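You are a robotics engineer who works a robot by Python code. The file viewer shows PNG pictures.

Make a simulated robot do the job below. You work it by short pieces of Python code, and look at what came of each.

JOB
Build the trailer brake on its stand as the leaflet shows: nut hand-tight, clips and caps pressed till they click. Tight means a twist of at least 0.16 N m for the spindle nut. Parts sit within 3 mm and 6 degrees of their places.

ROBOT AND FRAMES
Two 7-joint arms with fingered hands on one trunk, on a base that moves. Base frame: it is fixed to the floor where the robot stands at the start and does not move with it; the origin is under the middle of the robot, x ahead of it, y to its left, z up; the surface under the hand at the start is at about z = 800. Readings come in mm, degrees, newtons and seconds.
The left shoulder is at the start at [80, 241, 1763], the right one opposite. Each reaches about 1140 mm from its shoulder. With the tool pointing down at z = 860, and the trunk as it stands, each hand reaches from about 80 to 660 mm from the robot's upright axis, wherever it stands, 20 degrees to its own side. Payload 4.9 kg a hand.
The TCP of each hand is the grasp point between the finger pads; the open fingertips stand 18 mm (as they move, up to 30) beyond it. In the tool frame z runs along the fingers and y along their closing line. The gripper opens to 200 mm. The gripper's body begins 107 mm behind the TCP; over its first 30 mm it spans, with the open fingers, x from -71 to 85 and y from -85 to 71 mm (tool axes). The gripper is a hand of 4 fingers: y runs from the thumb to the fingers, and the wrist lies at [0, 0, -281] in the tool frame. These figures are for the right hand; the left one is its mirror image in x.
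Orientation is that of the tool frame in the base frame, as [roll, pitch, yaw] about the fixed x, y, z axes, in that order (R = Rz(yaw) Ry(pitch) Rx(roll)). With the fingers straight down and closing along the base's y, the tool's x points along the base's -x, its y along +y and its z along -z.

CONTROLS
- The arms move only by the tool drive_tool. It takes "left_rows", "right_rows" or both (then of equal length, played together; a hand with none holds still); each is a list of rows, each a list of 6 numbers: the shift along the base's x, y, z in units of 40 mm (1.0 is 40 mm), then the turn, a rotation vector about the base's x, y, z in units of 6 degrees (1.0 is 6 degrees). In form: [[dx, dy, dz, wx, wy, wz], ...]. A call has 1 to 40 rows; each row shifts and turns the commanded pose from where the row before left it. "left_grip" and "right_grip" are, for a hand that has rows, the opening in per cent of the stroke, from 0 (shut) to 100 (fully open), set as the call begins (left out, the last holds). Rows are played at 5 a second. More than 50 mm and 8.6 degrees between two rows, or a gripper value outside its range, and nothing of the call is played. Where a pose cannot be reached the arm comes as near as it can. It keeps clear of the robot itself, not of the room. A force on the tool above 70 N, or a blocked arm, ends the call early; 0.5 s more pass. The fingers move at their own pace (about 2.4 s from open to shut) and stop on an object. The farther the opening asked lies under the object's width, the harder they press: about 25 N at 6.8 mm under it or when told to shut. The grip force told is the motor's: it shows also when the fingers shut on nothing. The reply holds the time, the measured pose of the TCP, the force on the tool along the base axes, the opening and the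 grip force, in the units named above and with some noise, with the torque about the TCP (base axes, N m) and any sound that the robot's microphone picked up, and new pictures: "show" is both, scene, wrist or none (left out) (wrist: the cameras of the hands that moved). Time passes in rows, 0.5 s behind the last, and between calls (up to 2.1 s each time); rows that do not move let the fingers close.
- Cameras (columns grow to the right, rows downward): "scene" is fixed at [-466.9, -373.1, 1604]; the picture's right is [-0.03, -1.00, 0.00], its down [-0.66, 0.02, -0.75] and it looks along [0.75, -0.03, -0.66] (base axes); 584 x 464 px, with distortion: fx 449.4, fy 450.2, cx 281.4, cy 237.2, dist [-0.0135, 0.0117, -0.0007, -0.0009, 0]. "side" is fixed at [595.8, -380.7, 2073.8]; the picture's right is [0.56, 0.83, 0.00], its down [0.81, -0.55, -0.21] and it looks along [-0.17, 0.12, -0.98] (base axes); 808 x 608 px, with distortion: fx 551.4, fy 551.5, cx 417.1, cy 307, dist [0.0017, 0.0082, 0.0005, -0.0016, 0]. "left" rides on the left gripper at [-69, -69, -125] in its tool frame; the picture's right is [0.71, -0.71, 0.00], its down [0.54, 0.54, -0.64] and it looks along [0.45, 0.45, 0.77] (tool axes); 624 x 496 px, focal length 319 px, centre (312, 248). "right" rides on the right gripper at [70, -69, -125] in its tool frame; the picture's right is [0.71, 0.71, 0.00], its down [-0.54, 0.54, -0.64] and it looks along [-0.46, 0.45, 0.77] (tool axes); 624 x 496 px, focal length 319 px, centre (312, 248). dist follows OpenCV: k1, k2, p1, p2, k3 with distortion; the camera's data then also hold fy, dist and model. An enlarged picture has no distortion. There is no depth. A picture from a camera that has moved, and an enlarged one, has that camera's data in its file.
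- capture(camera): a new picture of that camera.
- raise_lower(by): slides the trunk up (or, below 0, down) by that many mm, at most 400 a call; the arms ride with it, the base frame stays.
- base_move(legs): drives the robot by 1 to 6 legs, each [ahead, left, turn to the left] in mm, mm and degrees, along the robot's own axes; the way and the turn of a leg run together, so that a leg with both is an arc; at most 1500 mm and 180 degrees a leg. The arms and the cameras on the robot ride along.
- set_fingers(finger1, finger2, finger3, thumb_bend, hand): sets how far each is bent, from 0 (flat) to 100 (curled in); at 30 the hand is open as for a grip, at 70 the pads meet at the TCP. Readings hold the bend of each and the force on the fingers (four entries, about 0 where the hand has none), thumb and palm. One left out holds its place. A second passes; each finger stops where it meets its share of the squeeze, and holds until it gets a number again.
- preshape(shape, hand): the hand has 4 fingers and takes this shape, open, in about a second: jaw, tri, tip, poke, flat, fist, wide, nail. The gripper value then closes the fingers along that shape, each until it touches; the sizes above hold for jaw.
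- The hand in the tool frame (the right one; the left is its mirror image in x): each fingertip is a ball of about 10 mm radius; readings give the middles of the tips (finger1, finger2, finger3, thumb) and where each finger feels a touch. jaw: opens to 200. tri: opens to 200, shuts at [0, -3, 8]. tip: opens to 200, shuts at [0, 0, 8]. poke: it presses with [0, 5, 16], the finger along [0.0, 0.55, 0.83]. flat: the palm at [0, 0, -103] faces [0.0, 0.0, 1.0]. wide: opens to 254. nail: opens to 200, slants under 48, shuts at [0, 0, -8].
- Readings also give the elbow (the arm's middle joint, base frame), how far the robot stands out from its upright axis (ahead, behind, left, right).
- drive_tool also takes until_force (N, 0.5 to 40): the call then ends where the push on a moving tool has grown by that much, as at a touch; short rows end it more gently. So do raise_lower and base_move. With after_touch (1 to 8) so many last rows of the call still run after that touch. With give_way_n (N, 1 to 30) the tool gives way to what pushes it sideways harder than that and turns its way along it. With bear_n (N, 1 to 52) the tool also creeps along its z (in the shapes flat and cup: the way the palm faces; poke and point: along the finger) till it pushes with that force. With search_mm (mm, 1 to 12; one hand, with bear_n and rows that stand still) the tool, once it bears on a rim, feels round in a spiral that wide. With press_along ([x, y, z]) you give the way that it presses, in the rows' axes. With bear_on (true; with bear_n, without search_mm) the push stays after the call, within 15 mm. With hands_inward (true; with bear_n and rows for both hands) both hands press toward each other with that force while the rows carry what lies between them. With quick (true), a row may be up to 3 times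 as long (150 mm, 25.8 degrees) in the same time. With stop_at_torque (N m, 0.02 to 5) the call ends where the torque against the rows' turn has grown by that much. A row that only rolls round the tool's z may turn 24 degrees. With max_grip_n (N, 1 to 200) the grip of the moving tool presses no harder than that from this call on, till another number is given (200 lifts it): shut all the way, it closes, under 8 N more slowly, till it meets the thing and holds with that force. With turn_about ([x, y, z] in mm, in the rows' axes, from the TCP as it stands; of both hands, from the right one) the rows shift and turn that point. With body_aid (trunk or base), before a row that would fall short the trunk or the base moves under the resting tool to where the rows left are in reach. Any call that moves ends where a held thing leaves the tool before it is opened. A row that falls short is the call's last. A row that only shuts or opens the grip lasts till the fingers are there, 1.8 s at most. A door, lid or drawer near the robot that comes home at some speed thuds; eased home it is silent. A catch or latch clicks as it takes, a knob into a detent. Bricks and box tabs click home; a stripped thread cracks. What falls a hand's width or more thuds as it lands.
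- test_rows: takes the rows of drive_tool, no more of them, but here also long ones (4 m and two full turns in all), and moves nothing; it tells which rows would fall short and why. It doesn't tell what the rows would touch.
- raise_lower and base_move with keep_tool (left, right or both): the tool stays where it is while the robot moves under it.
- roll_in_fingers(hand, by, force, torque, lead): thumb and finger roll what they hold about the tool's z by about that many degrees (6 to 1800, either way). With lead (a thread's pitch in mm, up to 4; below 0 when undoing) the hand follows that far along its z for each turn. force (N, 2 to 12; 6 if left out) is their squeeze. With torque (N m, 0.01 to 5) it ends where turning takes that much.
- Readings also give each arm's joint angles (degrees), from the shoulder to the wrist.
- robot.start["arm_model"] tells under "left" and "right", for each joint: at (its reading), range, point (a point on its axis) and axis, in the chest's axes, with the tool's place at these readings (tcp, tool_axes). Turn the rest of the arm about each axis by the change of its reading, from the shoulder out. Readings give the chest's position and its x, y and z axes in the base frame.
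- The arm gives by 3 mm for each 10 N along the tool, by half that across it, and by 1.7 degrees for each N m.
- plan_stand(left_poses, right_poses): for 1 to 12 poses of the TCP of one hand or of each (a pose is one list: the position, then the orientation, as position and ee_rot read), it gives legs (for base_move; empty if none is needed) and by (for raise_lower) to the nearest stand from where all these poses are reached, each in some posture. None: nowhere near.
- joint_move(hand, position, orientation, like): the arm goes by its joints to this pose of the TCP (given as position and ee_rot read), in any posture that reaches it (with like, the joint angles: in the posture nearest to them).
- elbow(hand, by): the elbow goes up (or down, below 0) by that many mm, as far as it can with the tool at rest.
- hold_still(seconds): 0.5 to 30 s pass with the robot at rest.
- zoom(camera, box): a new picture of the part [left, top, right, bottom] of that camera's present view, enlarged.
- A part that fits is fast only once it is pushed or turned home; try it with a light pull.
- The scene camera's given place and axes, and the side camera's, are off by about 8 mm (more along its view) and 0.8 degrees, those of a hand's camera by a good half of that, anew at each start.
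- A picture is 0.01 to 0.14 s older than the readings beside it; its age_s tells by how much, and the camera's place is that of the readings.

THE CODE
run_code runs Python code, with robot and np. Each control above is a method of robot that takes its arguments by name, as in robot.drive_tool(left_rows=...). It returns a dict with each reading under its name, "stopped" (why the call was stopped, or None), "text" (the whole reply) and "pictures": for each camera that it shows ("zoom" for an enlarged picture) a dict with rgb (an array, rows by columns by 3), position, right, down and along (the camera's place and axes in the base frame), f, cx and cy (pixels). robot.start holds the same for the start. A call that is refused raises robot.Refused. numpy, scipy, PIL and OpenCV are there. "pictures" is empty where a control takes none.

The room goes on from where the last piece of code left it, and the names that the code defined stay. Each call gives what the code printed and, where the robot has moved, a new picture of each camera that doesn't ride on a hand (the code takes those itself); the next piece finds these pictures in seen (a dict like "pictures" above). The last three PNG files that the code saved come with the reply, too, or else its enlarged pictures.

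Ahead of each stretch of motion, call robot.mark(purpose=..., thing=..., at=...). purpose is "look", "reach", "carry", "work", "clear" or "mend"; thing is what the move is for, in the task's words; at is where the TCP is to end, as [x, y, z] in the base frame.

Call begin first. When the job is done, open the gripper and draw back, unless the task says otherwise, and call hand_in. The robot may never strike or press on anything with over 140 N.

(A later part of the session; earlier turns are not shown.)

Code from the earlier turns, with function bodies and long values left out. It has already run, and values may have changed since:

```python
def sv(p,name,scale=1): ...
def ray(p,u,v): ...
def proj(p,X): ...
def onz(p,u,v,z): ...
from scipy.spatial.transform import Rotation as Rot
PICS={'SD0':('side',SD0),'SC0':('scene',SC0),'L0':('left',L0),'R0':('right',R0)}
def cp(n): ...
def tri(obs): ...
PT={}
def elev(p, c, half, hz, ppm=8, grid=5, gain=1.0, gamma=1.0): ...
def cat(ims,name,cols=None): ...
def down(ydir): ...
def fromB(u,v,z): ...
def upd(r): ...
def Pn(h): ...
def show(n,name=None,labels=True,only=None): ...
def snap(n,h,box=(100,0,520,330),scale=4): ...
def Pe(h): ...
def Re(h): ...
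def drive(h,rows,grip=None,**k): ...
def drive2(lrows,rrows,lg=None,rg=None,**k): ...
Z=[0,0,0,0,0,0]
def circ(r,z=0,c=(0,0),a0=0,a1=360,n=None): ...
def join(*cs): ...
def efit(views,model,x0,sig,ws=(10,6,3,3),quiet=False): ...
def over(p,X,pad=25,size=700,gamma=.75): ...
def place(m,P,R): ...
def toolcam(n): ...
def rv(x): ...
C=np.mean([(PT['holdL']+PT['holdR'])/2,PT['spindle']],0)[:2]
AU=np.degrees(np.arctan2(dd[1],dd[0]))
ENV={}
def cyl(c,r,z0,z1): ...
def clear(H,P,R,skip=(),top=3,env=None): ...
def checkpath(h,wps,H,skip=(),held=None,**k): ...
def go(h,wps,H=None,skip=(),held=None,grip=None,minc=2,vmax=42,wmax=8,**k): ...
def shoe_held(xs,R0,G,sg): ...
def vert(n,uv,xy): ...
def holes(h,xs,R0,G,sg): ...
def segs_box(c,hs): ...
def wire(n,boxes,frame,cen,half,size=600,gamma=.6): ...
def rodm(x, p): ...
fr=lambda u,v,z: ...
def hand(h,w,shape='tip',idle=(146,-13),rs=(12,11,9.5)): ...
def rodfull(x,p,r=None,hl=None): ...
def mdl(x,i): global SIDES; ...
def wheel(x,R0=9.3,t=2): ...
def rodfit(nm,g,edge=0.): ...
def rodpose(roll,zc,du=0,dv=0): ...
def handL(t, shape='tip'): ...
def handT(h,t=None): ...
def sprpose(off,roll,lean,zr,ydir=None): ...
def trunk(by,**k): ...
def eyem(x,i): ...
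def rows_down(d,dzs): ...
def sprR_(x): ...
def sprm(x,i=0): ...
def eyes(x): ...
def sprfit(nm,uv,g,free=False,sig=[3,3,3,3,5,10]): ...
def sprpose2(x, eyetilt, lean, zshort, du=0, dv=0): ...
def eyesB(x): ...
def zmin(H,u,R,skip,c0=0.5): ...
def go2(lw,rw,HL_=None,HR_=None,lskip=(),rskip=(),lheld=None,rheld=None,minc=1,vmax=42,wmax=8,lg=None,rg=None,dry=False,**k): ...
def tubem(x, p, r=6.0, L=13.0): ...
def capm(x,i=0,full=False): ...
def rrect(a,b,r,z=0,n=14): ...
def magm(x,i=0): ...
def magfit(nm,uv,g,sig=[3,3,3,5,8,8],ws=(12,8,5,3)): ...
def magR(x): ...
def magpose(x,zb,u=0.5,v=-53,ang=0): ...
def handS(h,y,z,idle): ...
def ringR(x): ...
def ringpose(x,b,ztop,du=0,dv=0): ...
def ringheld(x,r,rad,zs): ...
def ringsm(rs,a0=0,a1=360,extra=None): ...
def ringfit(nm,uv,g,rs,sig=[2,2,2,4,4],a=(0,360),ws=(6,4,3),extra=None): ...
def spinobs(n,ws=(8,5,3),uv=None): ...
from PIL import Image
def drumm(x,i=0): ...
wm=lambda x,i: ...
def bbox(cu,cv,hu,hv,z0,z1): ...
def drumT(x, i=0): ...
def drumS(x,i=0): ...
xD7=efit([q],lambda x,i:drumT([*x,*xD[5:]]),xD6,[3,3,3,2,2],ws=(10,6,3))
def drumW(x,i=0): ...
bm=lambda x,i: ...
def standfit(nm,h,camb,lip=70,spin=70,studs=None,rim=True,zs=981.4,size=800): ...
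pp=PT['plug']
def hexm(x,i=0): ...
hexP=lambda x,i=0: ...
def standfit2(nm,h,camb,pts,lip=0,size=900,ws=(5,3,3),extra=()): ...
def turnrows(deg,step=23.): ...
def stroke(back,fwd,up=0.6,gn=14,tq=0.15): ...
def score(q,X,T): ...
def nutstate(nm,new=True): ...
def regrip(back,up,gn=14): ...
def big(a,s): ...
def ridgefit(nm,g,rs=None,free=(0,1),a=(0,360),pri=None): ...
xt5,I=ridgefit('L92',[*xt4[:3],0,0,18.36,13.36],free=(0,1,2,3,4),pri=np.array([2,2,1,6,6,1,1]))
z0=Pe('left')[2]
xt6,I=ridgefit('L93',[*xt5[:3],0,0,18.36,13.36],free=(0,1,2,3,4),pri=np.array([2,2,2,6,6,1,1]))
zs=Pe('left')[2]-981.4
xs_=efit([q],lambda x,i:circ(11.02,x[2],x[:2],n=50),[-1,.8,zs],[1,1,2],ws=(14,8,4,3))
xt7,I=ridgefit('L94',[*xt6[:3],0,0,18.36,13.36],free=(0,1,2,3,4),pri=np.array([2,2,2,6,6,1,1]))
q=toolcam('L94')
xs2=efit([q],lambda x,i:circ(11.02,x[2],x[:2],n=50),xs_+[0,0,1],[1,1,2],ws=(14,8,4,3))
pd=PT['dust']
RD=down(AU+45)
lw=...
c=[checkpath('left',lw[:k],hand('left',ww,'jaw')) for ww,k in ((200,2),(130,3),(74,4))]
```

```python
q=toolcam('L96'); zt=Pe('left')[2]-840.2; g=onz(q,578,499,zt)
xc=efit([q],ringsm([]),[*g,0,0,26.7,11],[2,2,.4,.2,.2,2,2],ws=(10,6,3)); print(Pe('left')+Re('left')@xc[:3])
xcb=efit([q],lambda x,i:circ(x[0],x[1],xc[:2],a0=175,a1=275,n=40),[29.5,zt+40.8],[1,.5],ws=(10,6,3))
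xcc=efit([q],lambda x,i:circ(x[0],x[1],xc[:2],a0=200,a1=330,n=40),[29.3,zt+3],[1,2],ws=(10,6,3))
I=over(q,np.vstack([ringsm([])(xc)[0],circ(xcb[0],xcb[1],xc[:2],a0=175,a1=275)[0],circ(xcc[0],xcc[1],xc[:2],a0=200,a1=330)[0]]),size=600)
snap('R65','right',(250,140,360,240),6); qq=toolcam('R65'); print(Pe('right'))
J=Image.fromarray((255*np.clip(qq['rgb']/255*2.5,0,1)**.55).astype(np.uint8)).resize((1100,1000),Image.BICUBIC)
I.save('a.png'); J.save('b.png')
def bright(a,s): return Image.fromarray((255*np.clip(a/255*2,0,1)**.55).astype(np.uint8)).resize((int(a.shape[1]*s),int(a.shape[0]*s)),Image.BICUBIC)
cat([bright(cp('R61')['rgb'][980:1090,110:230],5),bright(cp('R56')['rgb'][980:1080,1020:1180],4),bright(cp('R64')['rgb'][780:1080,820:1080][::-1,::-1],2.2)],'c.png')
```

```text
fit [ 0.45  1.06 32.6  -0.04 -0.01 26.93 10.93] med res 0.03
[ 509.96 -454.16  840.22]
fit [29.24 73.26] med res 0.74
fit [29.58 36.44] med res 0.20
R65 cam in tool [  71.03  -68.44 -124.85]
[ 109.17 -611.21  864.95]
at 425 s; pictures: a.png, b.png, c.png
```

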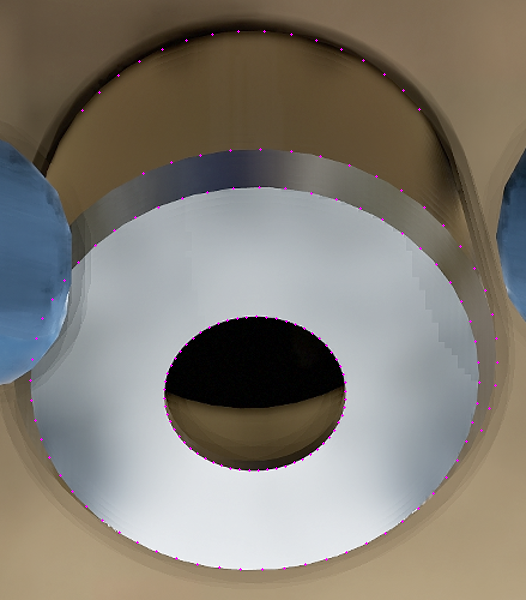

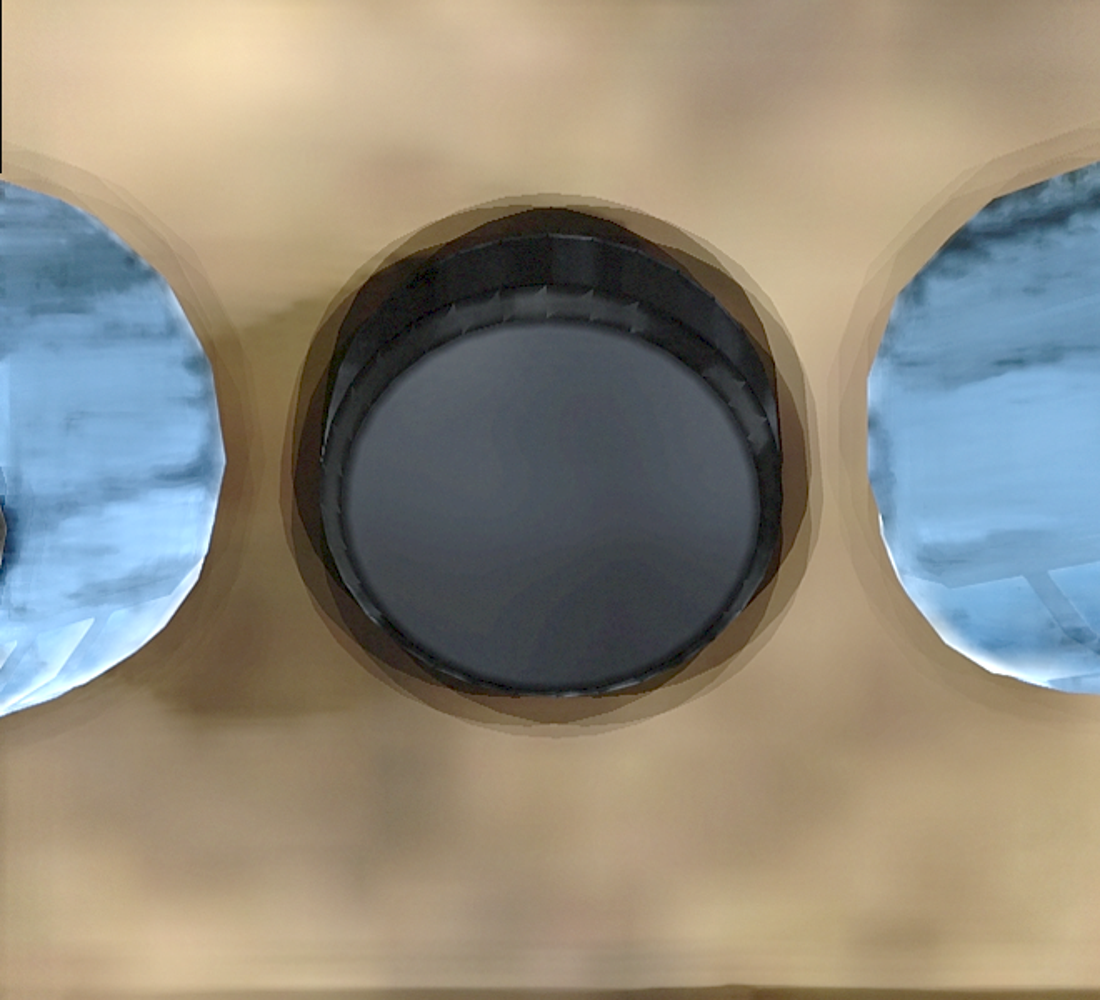

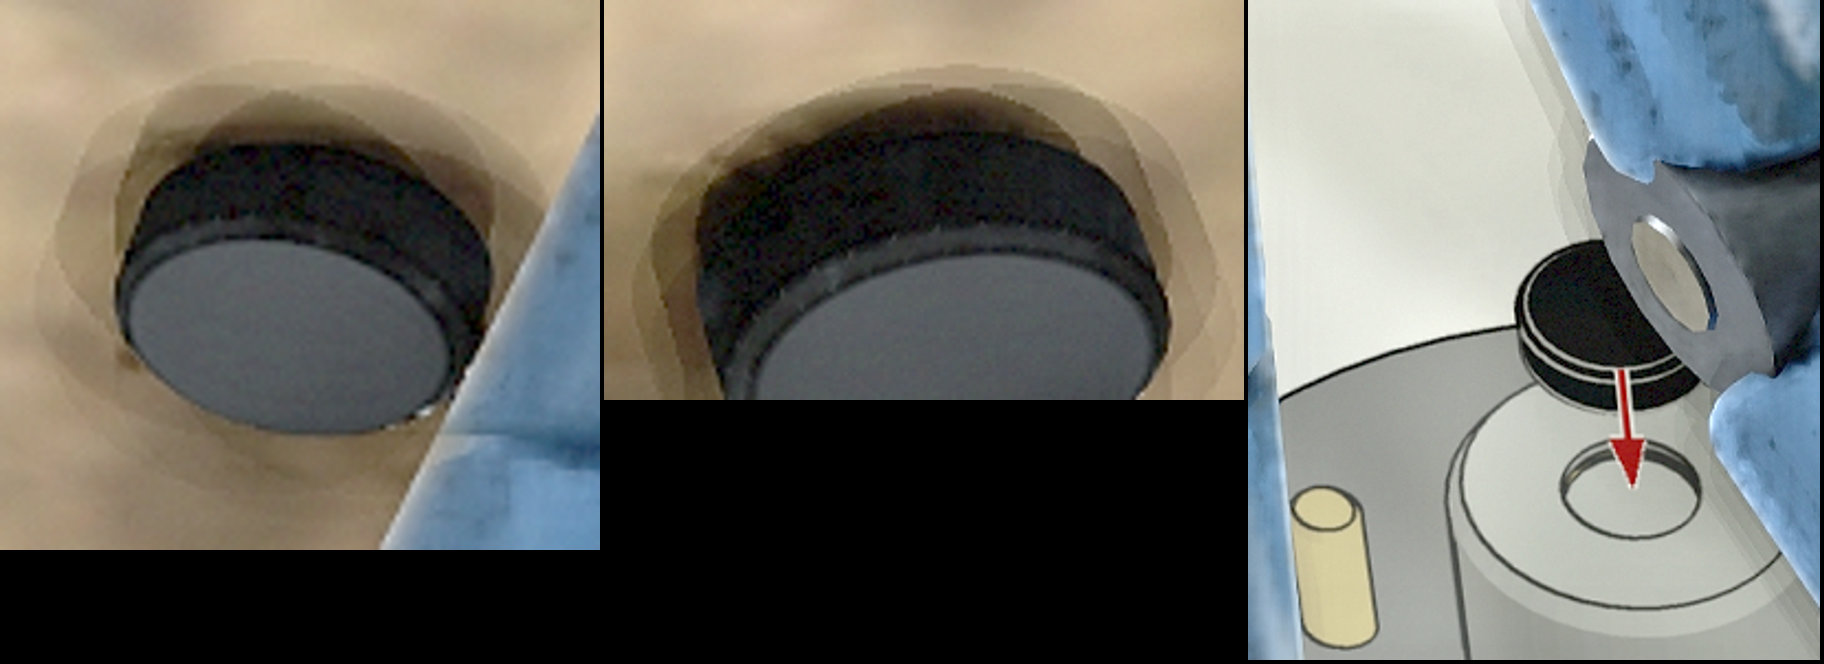

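```python
def gam(p):
    q_=dict(p); q_.pop('g',None); q_['rgb']=(255*np.clip(p['rgb']/255*2.5,0,1)**.55).astype(np.uint8); return q_
q65=gam(cp('R65')); q61=gam(cp('R61')); q56=gam(cp('R56'))
# top centre in R65 and R61
c65=(552*.6,507*.6); 
t=tri([(q65,c65),(q61,(110+292/5,980+334/5))]); print('tri top',t)
for zt_ in (809,810,811,812):
    a=onz(q65,345*.6,497*.6,zt_); b=onz(q65,759*.6,497*.6,zt_); n1=onz(q65,550*.6,324*.6,zt_); f1=onz(q65,555*.6,688*.6,zt_); c_=(n1+f1)/2; rt=np.linalg.norm(a-b)/2
    dirn=(n1-c_)/np.linalg.norm(n1-c_); R15=15.0*rt/13.65
    def zat(px):
        d=ray(q65,*px); o=q65['position']; tt=((c_+dirn*R15-o)@dirn)/(d@dirn); return (o+tt*d)[2]
    print(zt_,'r top',rt,'centre',c_,'chamfer z',zat((550*.6,285*.6)),'bottom z',zat((552*.6,234*.6)), 'R',np.linalg.norm(onz(q65,322*.6,480*.6,zt_-2)-onz(q65,781*.6,480*.6,zt_-2))/2)
print([n for n in PICS if n.startswith('SC')])
p0=cp('SC0'); print(p0['rgb'].shape,proj(p0,pp))
elev(gam(p0),[*pp[:2],806],30,20,ppm=14).save('a.png')
```

```text
tri top [ 110.01 -613.95  809.62]
809 r top 13.468791019688693 centre [ 110.16 -614.11  809.  ] chamfer z 806.43319343185 bottom z 798.9404475376296 R 15.037393278250727
810 r top 13.395873888840487 centre [ 109.86 -613.64  810.  ] chamfer z 807.4470895692327 bottom z 799.9949077859247 R 14.9568560948451
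811 r top 13.322956757992245 centre [ 109.56 -613.17  811.  ] chamfer z 808.4609857066159 bottom z 801.0493680342206 R 14.876318911439443
812 r top 13.250039627144039 centre [ 109.26 -612.69  812.  ] chamfer z 809.4748818439988 bottom z 802.103828282516 R 14.795781728033816
['SC0', 'SC1', 'SC2', 'SC3', 'SC4', 'SC5', 'SC6', 'SC7', 'SC8', 'SC9', 'SC10', 'SC11', 'SC12', 'SC13', 'SC14', 'SC15', 'SC16', 'SC17', 'SC18', 'SC19', 'SC20', 'SC21']
(1890, 1860, 3) [1666.92 1268.97]
at 425 s; pictures: a.png
```

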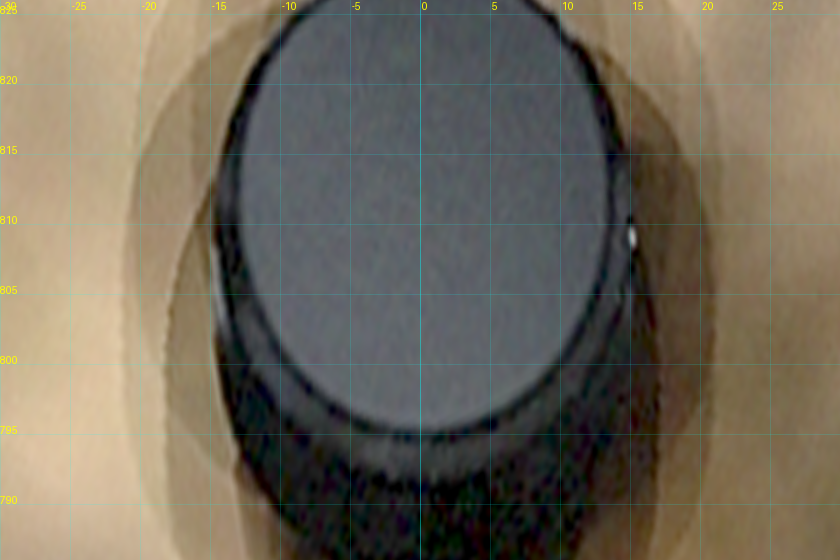

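```python
qt=toolcam('R65'); zt=Pe('right')[2]-810.5
pT=(onz(qt,550*.6,324*.6,zt)+onz(qt,555*.6,688*.6,zt))/2; print(pT)
offr=Re('right')@np.array([pT[0],pT[1]+.3,0]); offl=Re('left')@np.array([xc[0],xc[1]+.4,0])
ENV['plug']=cyl(Pe('right')+offr,15,799,811)
print(clear(hand('right',44,'jaw'),np.array([*(Pe('right')+offr)[:2],818.5]),Re('right'),top=4))
robot.mark(purpose='reach',thing='dust cap',at=np.round([*(Pe('left')+offl)[:2],828],1).tolist())
r=drive2(rows_down(offl,[10,13,13,9]),rows_down(offr,[9,12,11,7]),rg=22)
r=drive('left',[Z]*3,grip=0,max_grip_n=22)
snap('L97','left',(170,100,460,400),4); snap('R66','right',(220,150,400,320),6)
xc2,I=ringfit('L97',None,[0,-.4,-12.4,0,0],[26.93,10.93],ws=(12,8,4,3))
cat([Image.fromarray(cp('L97')['rgb']).resize((870,900)),Image.fromarray(gam(cp('R66'))['rgb']).resize((900,850))],'a.png')
```

```text
[-2.08  0.63 54.45]
[(-1.2, 'table', 'f2n'), (5.3, 'leaflet', '-x'), (7.0, 'plug', 'th'), (147.3, 'wholder', 'th')]
left t=426.3 P [ 508.3 -454.4  827.1] rot [179.9, -0.2, -10.0] F [-0.2, 1.2, 0.8] T [-0.01, 0.01, -0.02] w 74.1 gf 0.1 ff [0.1, 0.0, 0.0, 0.0, 0.0, 0.0] 
    q [-18.8, 28.1, -16.3, 49.6, 7.6, -76.6, -13.8] tips [[-46.6, -0.2, 8.1], [-0.1, 45.1, 8.0], [46.4, 0.5, 8.0], [0.4, -46.9, 7.8]] chest 1617.6
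right t=426.3 P [ 108.4 -614.9  824.8] rot [-180.0, -0.3, 79.9] F [0.4, 1.3, -0.1] T [-0.01, -0.06, 0.0] w 42.8 gf 0.0 ff [0.1, 0.0, 0.0, 0.0, 0.0, 0.0] 
    q [74.6, 16.0, -63.8, 76.2, 14.5, -83.6, -57.8] tips [[30.6, 0.3, 7.5], [0.1, 31.9, 8.1], [-31.2, 0.2, 8.3], [0.2, -32.0, 8.5]] chest 1617.6
   | left joints allow a turn about the tool's z of: [170.0, -200.0] | right joints allow a turn about the tool's z of: [240.0, -160.0]
   est left [ 509.2  -454.54  827.2 ] meas [ 508.21 -454.52  826.33] rot err [-0.06 -0.19  0.13]
   est right [ 109.53 -614.13  825.58] meas [ 109.22 -615.27  824.98] rot err [ 0.2  -0.09  0.03]
left t=427.8 P [ 508.4 -454.1  826.9] rot [179.9, -0.2, -10.0] F [0.3, -0.1, 0.7] T [0.01, 0.0, 0.01] w 53.3 gf 21.8 ff [18.9, 20.2, 20.2, 0.1, 20.5, 0.0] 
    q [-18.8, 28.1, -16.3, 49.6, 7.6, -76.6, -13.8] tips [[-35.9, 0.4, 7.1], [-1.5, 35.9, 7.8], [35.1, 1.2, 7.2], [0.3, -36.3, 8.1]] chest 1617.5
   | left_mean force: [0.19, 0.05, 0.36] | left_touch: [[-29.5, -0.3, 6.9], [-1.4, 27.9, 8.2], [27.5, 1.5, 8.0], [-0.1, -30.4, 8.2]] | right_mean force: [-0.02, 0.14, 0.1] | left joints allow a turn about the tool's z of: [170.0, -200.0]
   est left [ 508.91 -454.45  826.88] meas [ 508.26 -454.23  826.14] rot err [-0.06 -0.18  0.13]
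L97 cam in tool [ -69.5   -68.69 -123.66]
R66 cam in tool [  69.    -67.87 -125.16]
fit [  0.13  -0.15 -13.65  -0.18  -0.08] med res 0.02
at 428 s; pictures: scene, side, a.png
```

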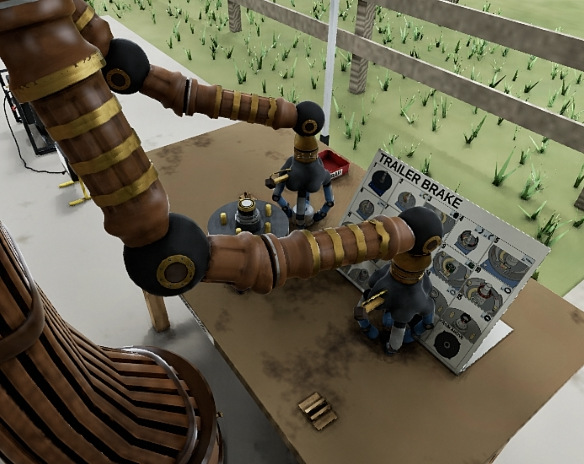

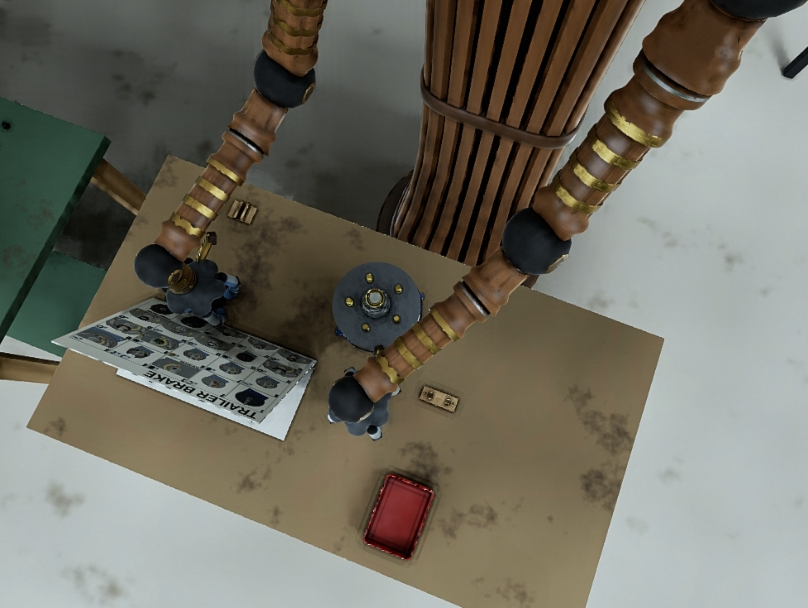

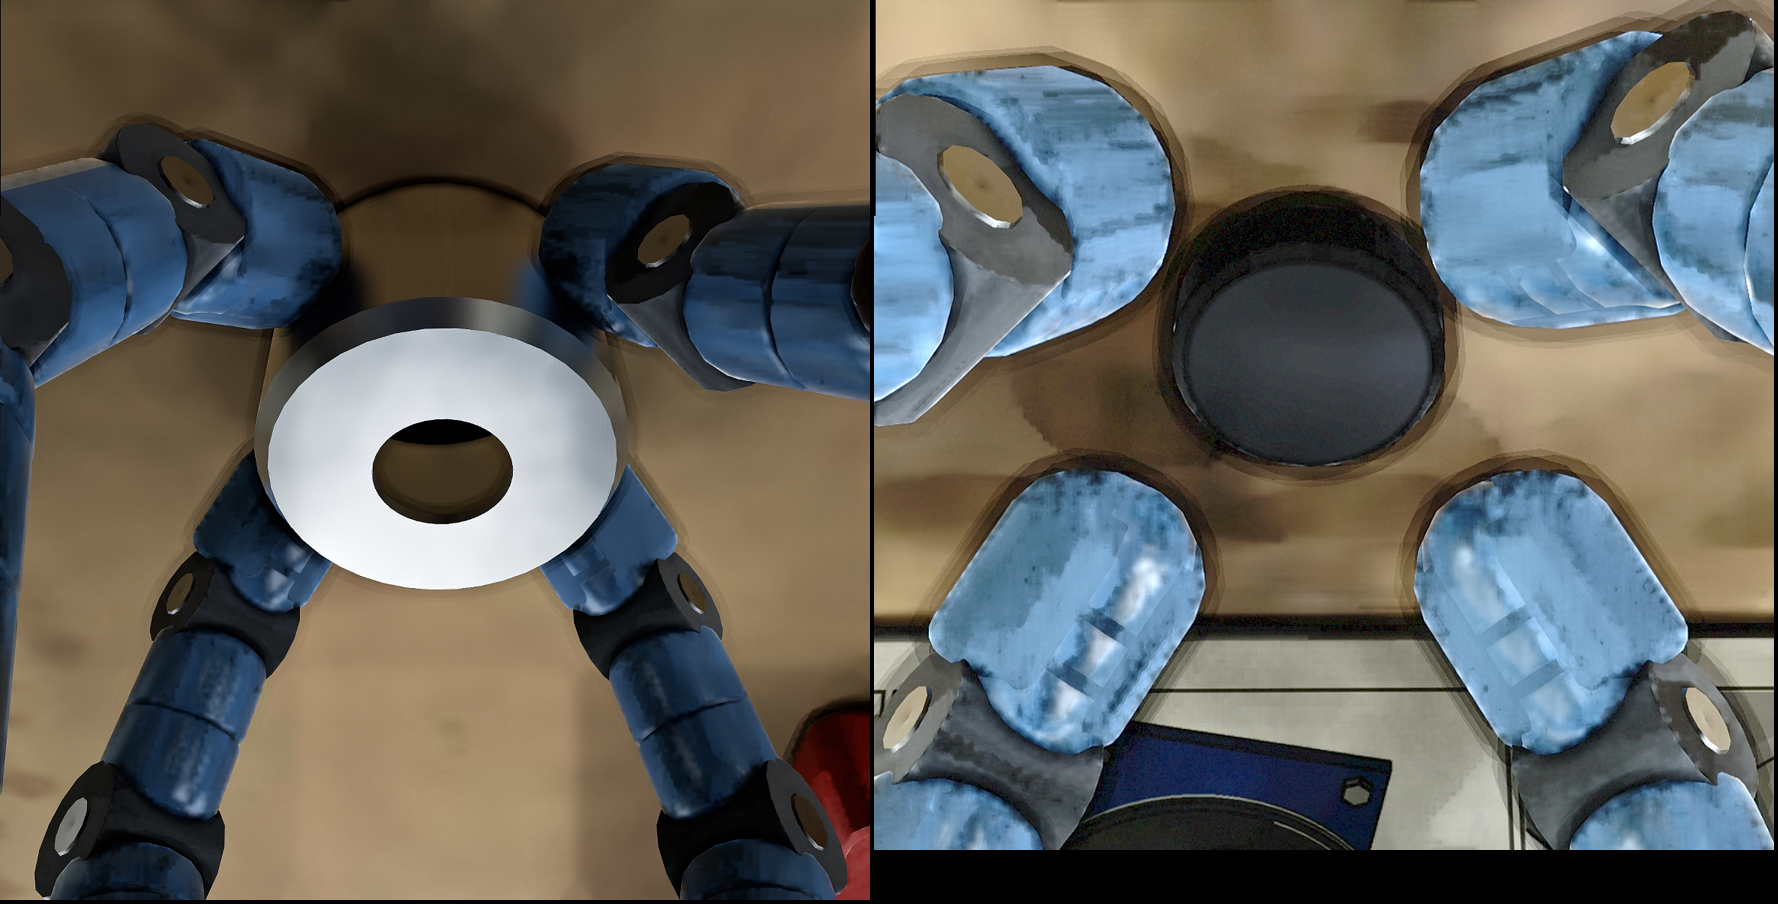

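```python
ENV.pop('dust'); held=ringheld([0.13,-0.15,-13.65,0,0],27.5,2,(2,15,28,38.8))
PDc=np.array([C[0]+0.3,C[1]-1.0,0])
robot.mark(purpose='carry',thing='dust cap',at=[*np.round(PDc[:2],1).tolist(),975.0])
lw=[(np.array([*Pe('left')[:2],920.]),None),(fromB(-30,125,1021),None),(PDc+[0,0,1021],RD)]
r=go('left',lw,handT('left'),held=held,minc=8,skip=('table',))
snap('L98','left',(160,40,470,380),4)
xc3,I=ringfit('L98',None,xc2,[26.93,10.93],ws=(8,4,3))
show('L98','a.png',only=['spindle'])
```

```text
path 11 rows [(12.4, 'spindle', 'held', 8), (13.9, 'retainer', 'held', 8), (22.3, 'nut', 'held', 8), (29.1, 'drum', 'cam', 0)]
left t=430.3 P [ 352.3 -313.4 1019.9] rot [179.7, -0.3, -9.8] F [0.5, 0.3, -0.8] T [-0.01, 0.03, 0.0] w 53.8 gf 22.3 ff [19.6, 21.3, 21.3, 0.0, 20.2, 0.1] 
    q [-23.8, 7.5, -21.3, 105.8, 2.6, -112.4, 0.6] tips [[-35.9, 0.4, 7.1], [1.1, 34.4, 8.4], [35.1, 0.0, 8.6], [0.3, -36.3, 8.1]] chest 1618.3
   | left_touch: [[-30.6, 0.4, 6.6], [-0.8, 29.1, 7.6], [28.5, 0.3, 8.7], [0.1, -30.4, 8.2]] | left joints allow a turn about the tool's z of: [240.0, -170.0]
   est left [ 351.84 -313.41 1020.36] meas [ 351.88 -313.7  1019.98] rot err [-0.37 -0.23  0.29]
L98 cam in tool [ -69.89  -68.75 -125.13]
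fit [  0.27  -0.03 -13.85  -0.15  -0.4 ] med res 0.10
at 430 s; pictures: scene, side, a.png
```

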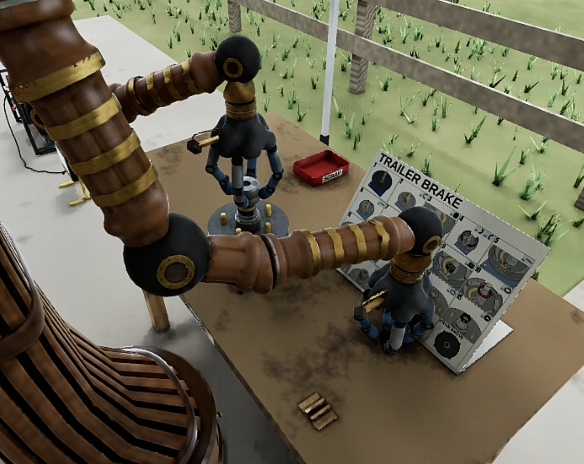

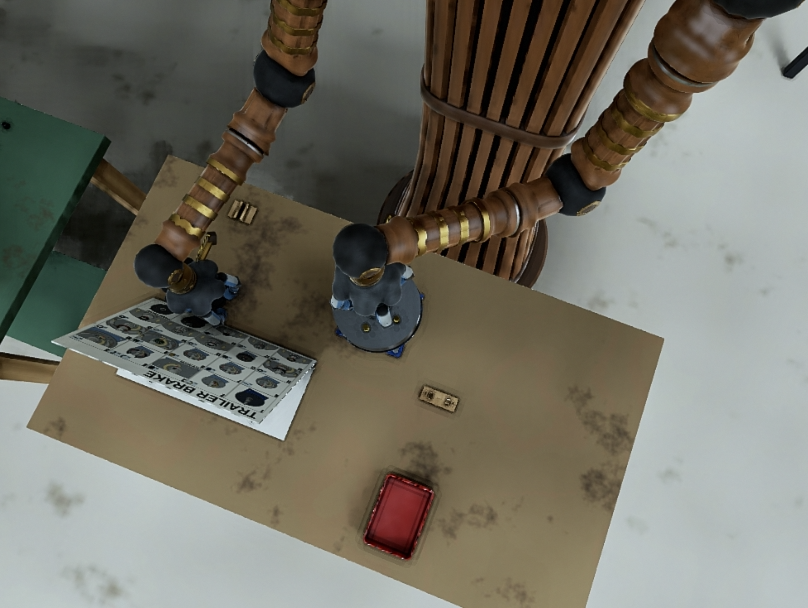

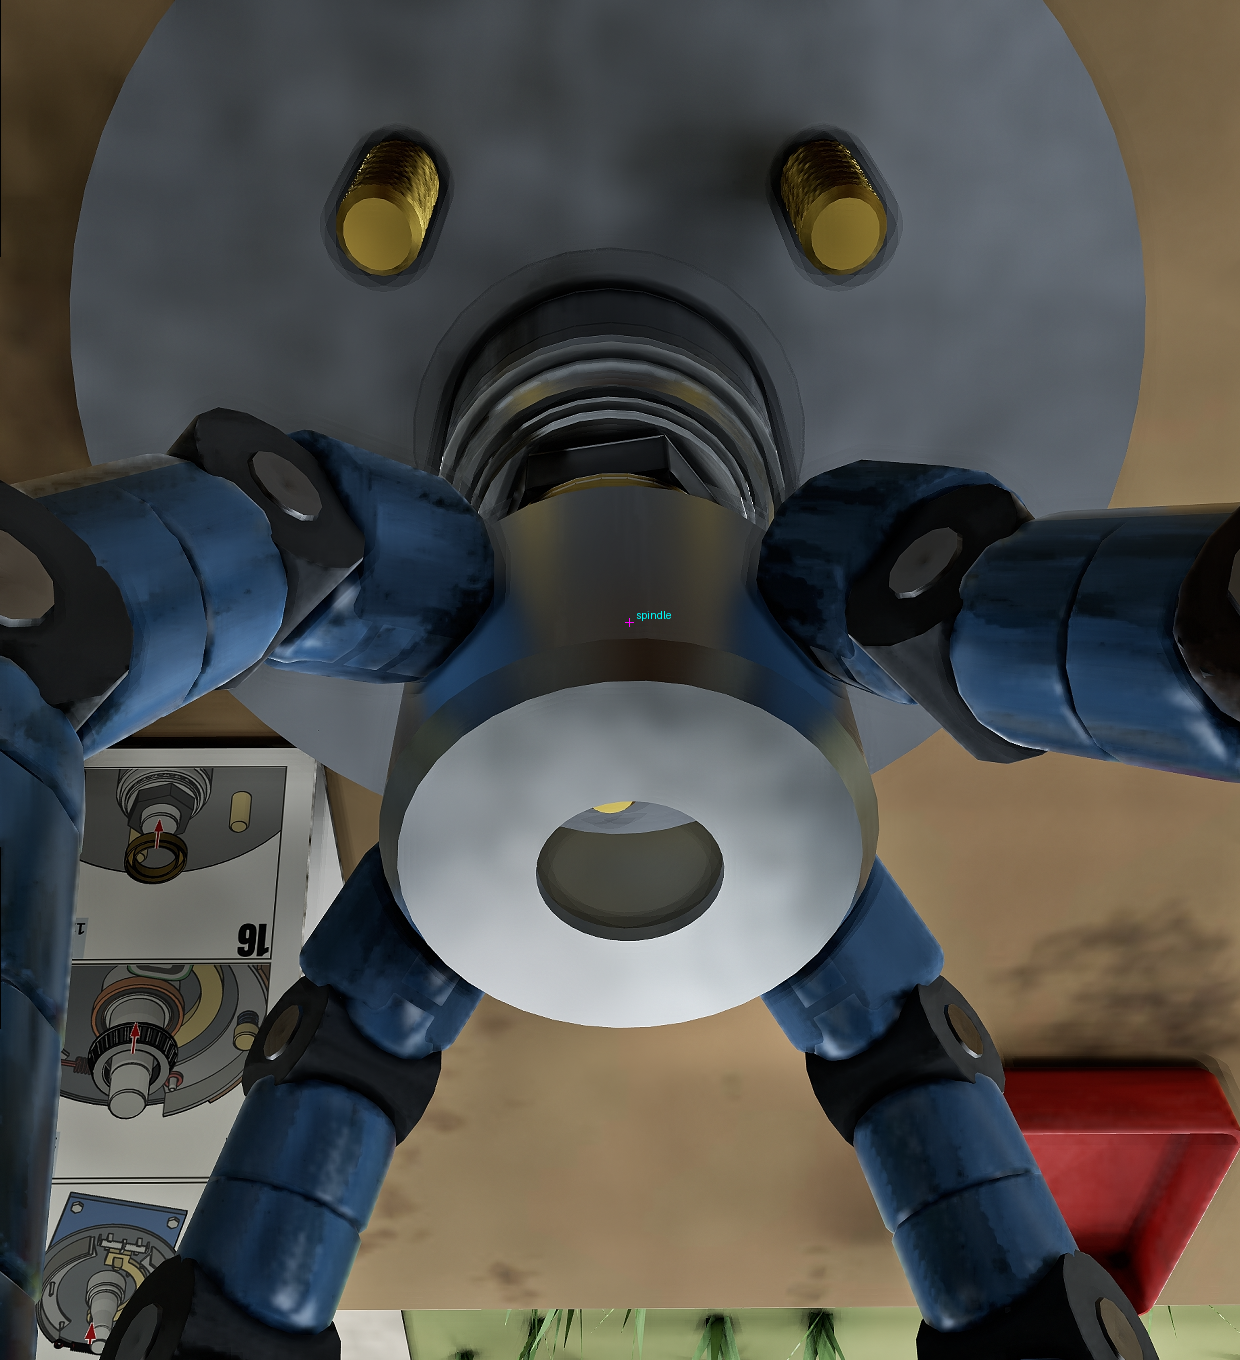

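```python
xd_,I=standfit2('L98','left',-90,{306:(376,233),234:(846,233)},lip=40,size=1000,ws=(5,3,3))
R=Re('left'); capb=R@(xc3[:3]+rv([xc3[3],xc3[4],0])@[0,0,40.7]); print('cap bottom centre',capb)
d=np.array([*(xd_[:2]-capb[:2]),0]); gap=capb[2]-(xd_[2]+32.7); print(d,gap)
assert np.linalg.norm(d)<3
rows=rows_down(d,[10,11,10,gap-34]); e=Rot.from_matrix(RD@R.T).as_rotvec(degrees=True); rows[0][3:5]=(e[:2]/6).tolist()
r=drive('left',rows,until_force=3)
snap('L99','left',(160,40,470,380),4)
xc4,I2=ringfit('L99',None,xc3,[26.93,10.93],ws=(8,4,3))
q=toolcam('L99'); Rr=Re('left'); g={a:tuple(proj(q,(np.array([57*np.cos(np.radians(AU+a)),57*np.sin(np.radians(AU+a)),28.])+[0,0,xd_[2]+gap-3])@Rr)) for a in (306,234)}
xd2,I=standfit2('L99','left',-90,g,lip=0,size=1000,ws=(10,6,3,3),extra=[(25.58,954.4),(29.3,945.5)])
capb=Rr@(xc4[:3]+rv([xc4[3],xc4[4],0])@[0,0,40.7]); print('cap bottom centre',capb,'corr',xd2[:2]-capb[:2],'gap',capb[2]-(xd2[2]+32.7)); I.save('a.png')
```

```text
pts [ -1.3   -0.29 -98.37   0.17] [ 0.1  0.  -0.  -0.1 -0.5 -0.9  0.2  0.1]
fit [ -1.64   0.03 -97.06   0.08] med res 0.66
cap bottom centre [  0.08  -0.25 -26.85]
[-1.72  0.28  0.  ] 37.51533323076593
left t=432.3 P [ 349.7 -311.3  985.4] rot [-179.6, 0.4, -9.9] F [0.3, -0.4, -1.4] T [0.05, 0.03, -0.02] w 53.8 gf 22.2 ff [19.5, 21.3, 21.2, 0.0, 20.2, 0.0] 
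    q [-23.7, 6.7, -21.2, 101.8, 2.9, -108.4, 0.2] tips [[-35.9, 0.4, 7.1], [1.1, 34.4, 8.4], [35.1, 0.0, 8.6], [0.3, -36.3, 8.1]] chest 1618.3
   | left_touch: [[-29.9, 0.3, 7.1], [0.1, 28.3, 8.5], [29.0, 1.2, 8.0], [-0.5, -30.0, 7.4]] | left joints allow a turn about the tool's z of: [170.0, -170.0]
   est left [ 350.06 -312.64  985.84] meas [ 349.96 -311.91  985.84] rot err [ 0.47  0.29 -0.05]
L99 cam in tool [ -68.75  -68.11 -125.85]
fit [  0.29  -0.01 -13.82  -0.19  -0.39] med res 0.02
pts [  0.04  -0.04 -62.72   0.01] [ 0.3 -0.  -0.3 -0.1 -0.7 -0.4  1.2  0. ]
fit [  0.89  -1.21 -63.24  -0.11] med res 0.54
cap bottom centre [ -0.14   0.1  -26.88] corr [ 1.03 -1.31] gap 3.660146091605789
at 432 s; pictures: scene, side, a.png
```

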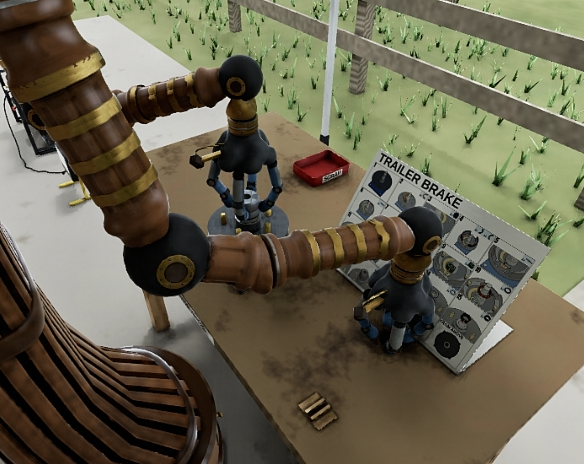

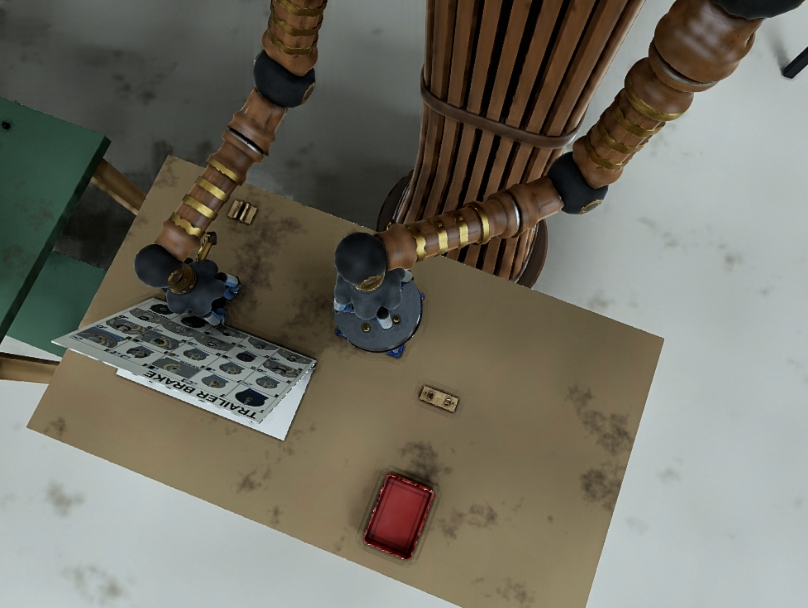

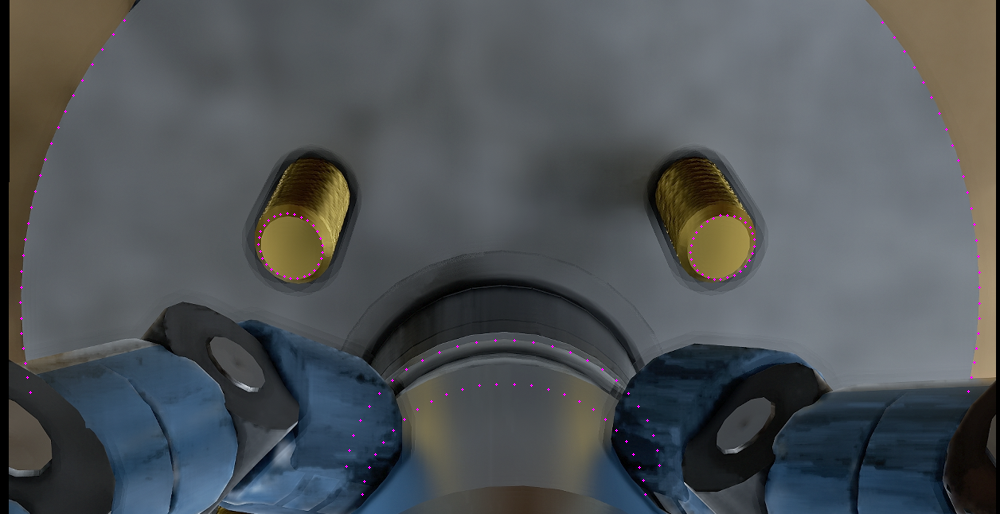

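```python
q0=toolcam('L69'); pl=lambda X,x: place(X,np.array(x[:3]),rv([x[3],x[4],0]))
rb=efit([q0],lambda y,i: pl(circ(y[0],0,a0=165,a1=285,n=40),xD7),[29.5],[1],ws=(4,3))
zb=efit([q0],lambda y,i: pl(circ(rb[0],-y[0],a0=170,a1=280,n=40),xD7),[22.5],[2],ws=(5,3))
# stud tops
def studs_m(x,y): return pl(join(*[circ(y[2],-y[1],(y[0]*np.cos(np.radians(y[3]+a)),y[0]*np.sin(np.radians(y[3]+a))),n=30) for a in (0,72,144,216,288)]),x)
ys=efit([q0],lambda y,i: studs_m(xD7,y),[57,28,4.8,45],[1,2,.5,2],ws=(5,3,2))
I0=over(q0,np.vstack([pl(circ(rb[0],0,a0=165,a1=285),xD7)[0],pl(circ(rb[0],-zb[0],a0=170,a1=280),xD7)[0],studs_m(xD7,ys)[0]]),size=900)
def standfit3(nm,h,camb,x0,st,ws=(6,4,3,2),arc=45):
    q=toolcam(nm); R=Re(h); ca=AU+camb
    def m(x,i=0):
        L=[circ(ys[2],ys[1],(ys[0]*np.cos(np.radians(AU+x[3]+a)),ys[0]*np.sin(np.radians(AU+x[3]+a))),n=30) for a in st]
        L+=[circ(94.3,0,a0=ca+k*40,a1=ca+k*85,n=25) for k in (-1,1)]+[circ(rb[0],0,a0=ca-arc,a1=ca+arc,n=25),circ(rb[0],zb[0],a0=ca-arc+10,a1=ca+arc-10,n=25)]
        X,T=join(*L); return (X+x[:3])@R,T@R
    x=efit([q],m,x0,[1,1,1,1],ws=ws); return x,over(q,m(x)[0],size=900)
xd3,I=standfit3('L99','left',-90,xd2,(306,234)); print('corr',xd3[:2]-capb[:2]); cat([I0,I],'a.png')
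```

```text
fit [29.95] med res 0.37
fit [23.29] med res 0.35
fit [56.26 28.78  4.8  44.78] med res 0.02
fit [  0.64  -0.86 -63.97   0.17] med res 0.19
corr [ 0.78 -0.96]
at 432 s; pictures: a.png
```

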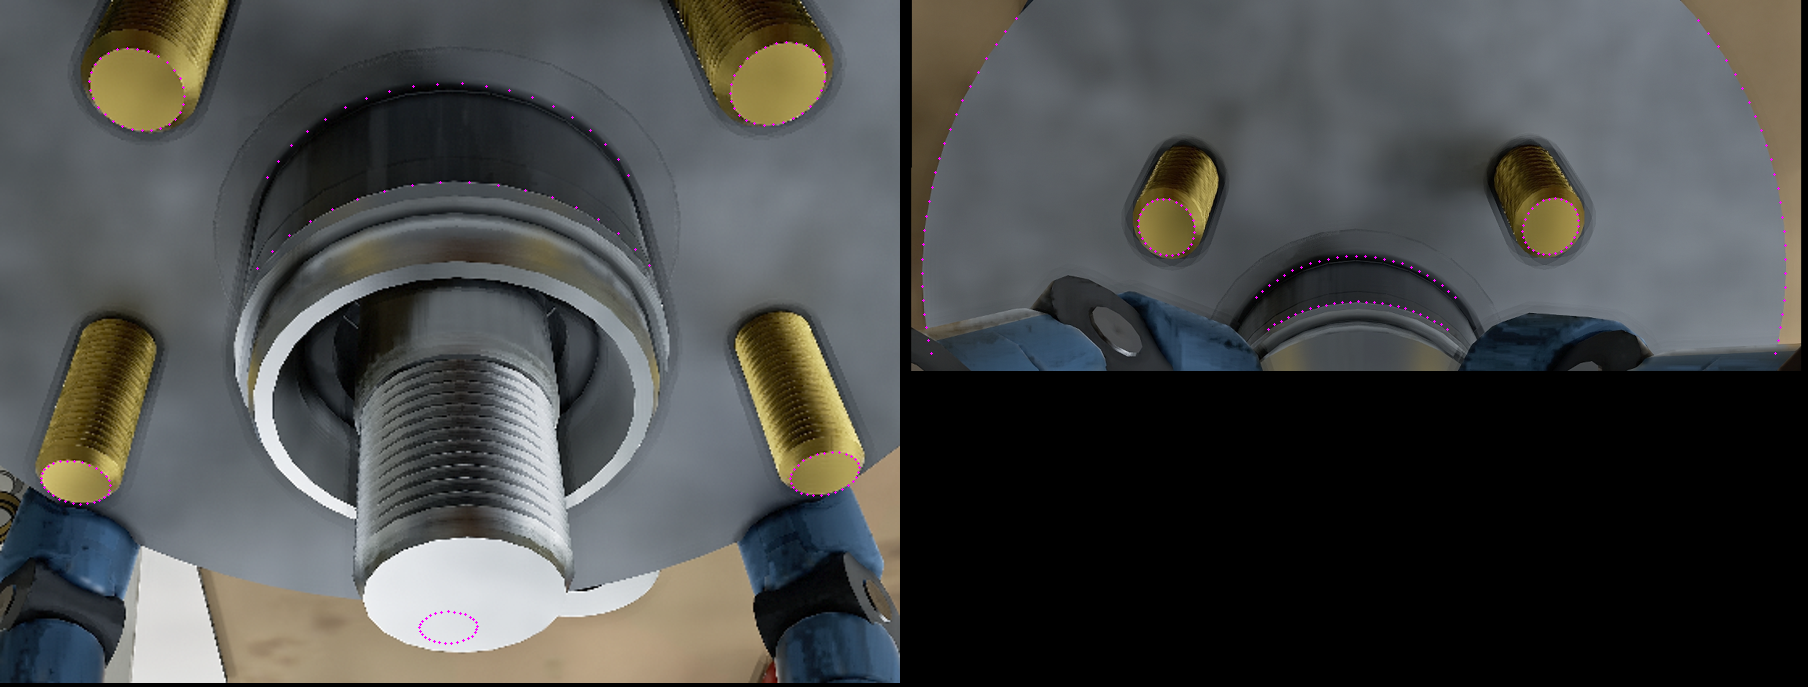

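```python
z0=Pe('left')[2]
robot.mark(purpose='work',thing='dust cap',at=[*np.round(PDc[:2],1).tolist(),972.5])
rows=rows_down(np.array([0.7,-0.85,0]),[1,2,2,2,2,2,2,2,2]); rows[0][3:5]=[-0.3/6,-0.15/6]
r=drive('left',rows,until_force=6)
print('went',z0-Pn('left')[2])
snap('L100','left',(160,40,470,380),4)
xc5,I2=ringfit('L100',None,xc4,[26.93,10.93],ws=(8,4,3))
xd4,I=standfit3('L100','left',-90,[0,0,xd3[2]+z0-Pe('left')[2],0.1],(306,234),ws=(12,8,4,3))
capb=Re('left')@(xc5[:3]+rv([xc5[3],xc5[4],0])@[0,0,40.7]); print('corr',xd4[:2]-capb[:2],'cap bottom above drum top',capb[2]-xd4[2]); sv(cp('L100'),'a.png',.8)
```

```text
left t=434.8 P [ 352.1 -313.8  973.3] rot [-180.0, -0.1, -9.9] F [0.2, -0.9, -0.6] T [0.0, 0.06, -0.01] w 53.6 gf 21.8 ff [19.5, 22.6, 20.3, 0.0, 20.9, 0.0] 
    q [-23.6, 6.2, -21.3, 100.6, 2.1, -106.3, 0.0] tips [[-35.9, 0.4, 7.1], [-1.5, 35.0, 7.9], [34.7, 1.9, 7.8], [0.3, -36.3, 8.1]] chest 1618.2
STOPPED stopped in row 9 (left hand): the force on the tool changed by as much as was asked; the commanded pose now lies on the row's line, as far along as the tool got
   | left_touch: [[-30.2, -0.4, 7.5], [-1.2, 29.4, 8.2], [27.5, 1.0, 7.7], [-0.1, -28.9, 8.1]] | left joints allow a turn about the tool's z of: [170.0, -170.0] | stopped in row 9 (left hand): the force on the tool changed by as much as was asked; the commanded pose now lies on the row's line, as far along as the tool got
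   est left [ 352.01 -313.35  973.51] meas [ 352.01 -313.35  973.51] rot err [-0.2  -0.31  0.03]
went 12.544212428813694
L100 cam in tool [ -70.07  -70.06 -125.22]
fit [  0.1    0.4  -13.7   -0.06  -0.12] med res 0.17
fit [ -0.75   0.41 -50.    -0.05] med res 0.25
corr [-0.61  0.77] cap bottom above drum top 22.995482738229736
at 435 s; pictures: scene, side, a.png
```

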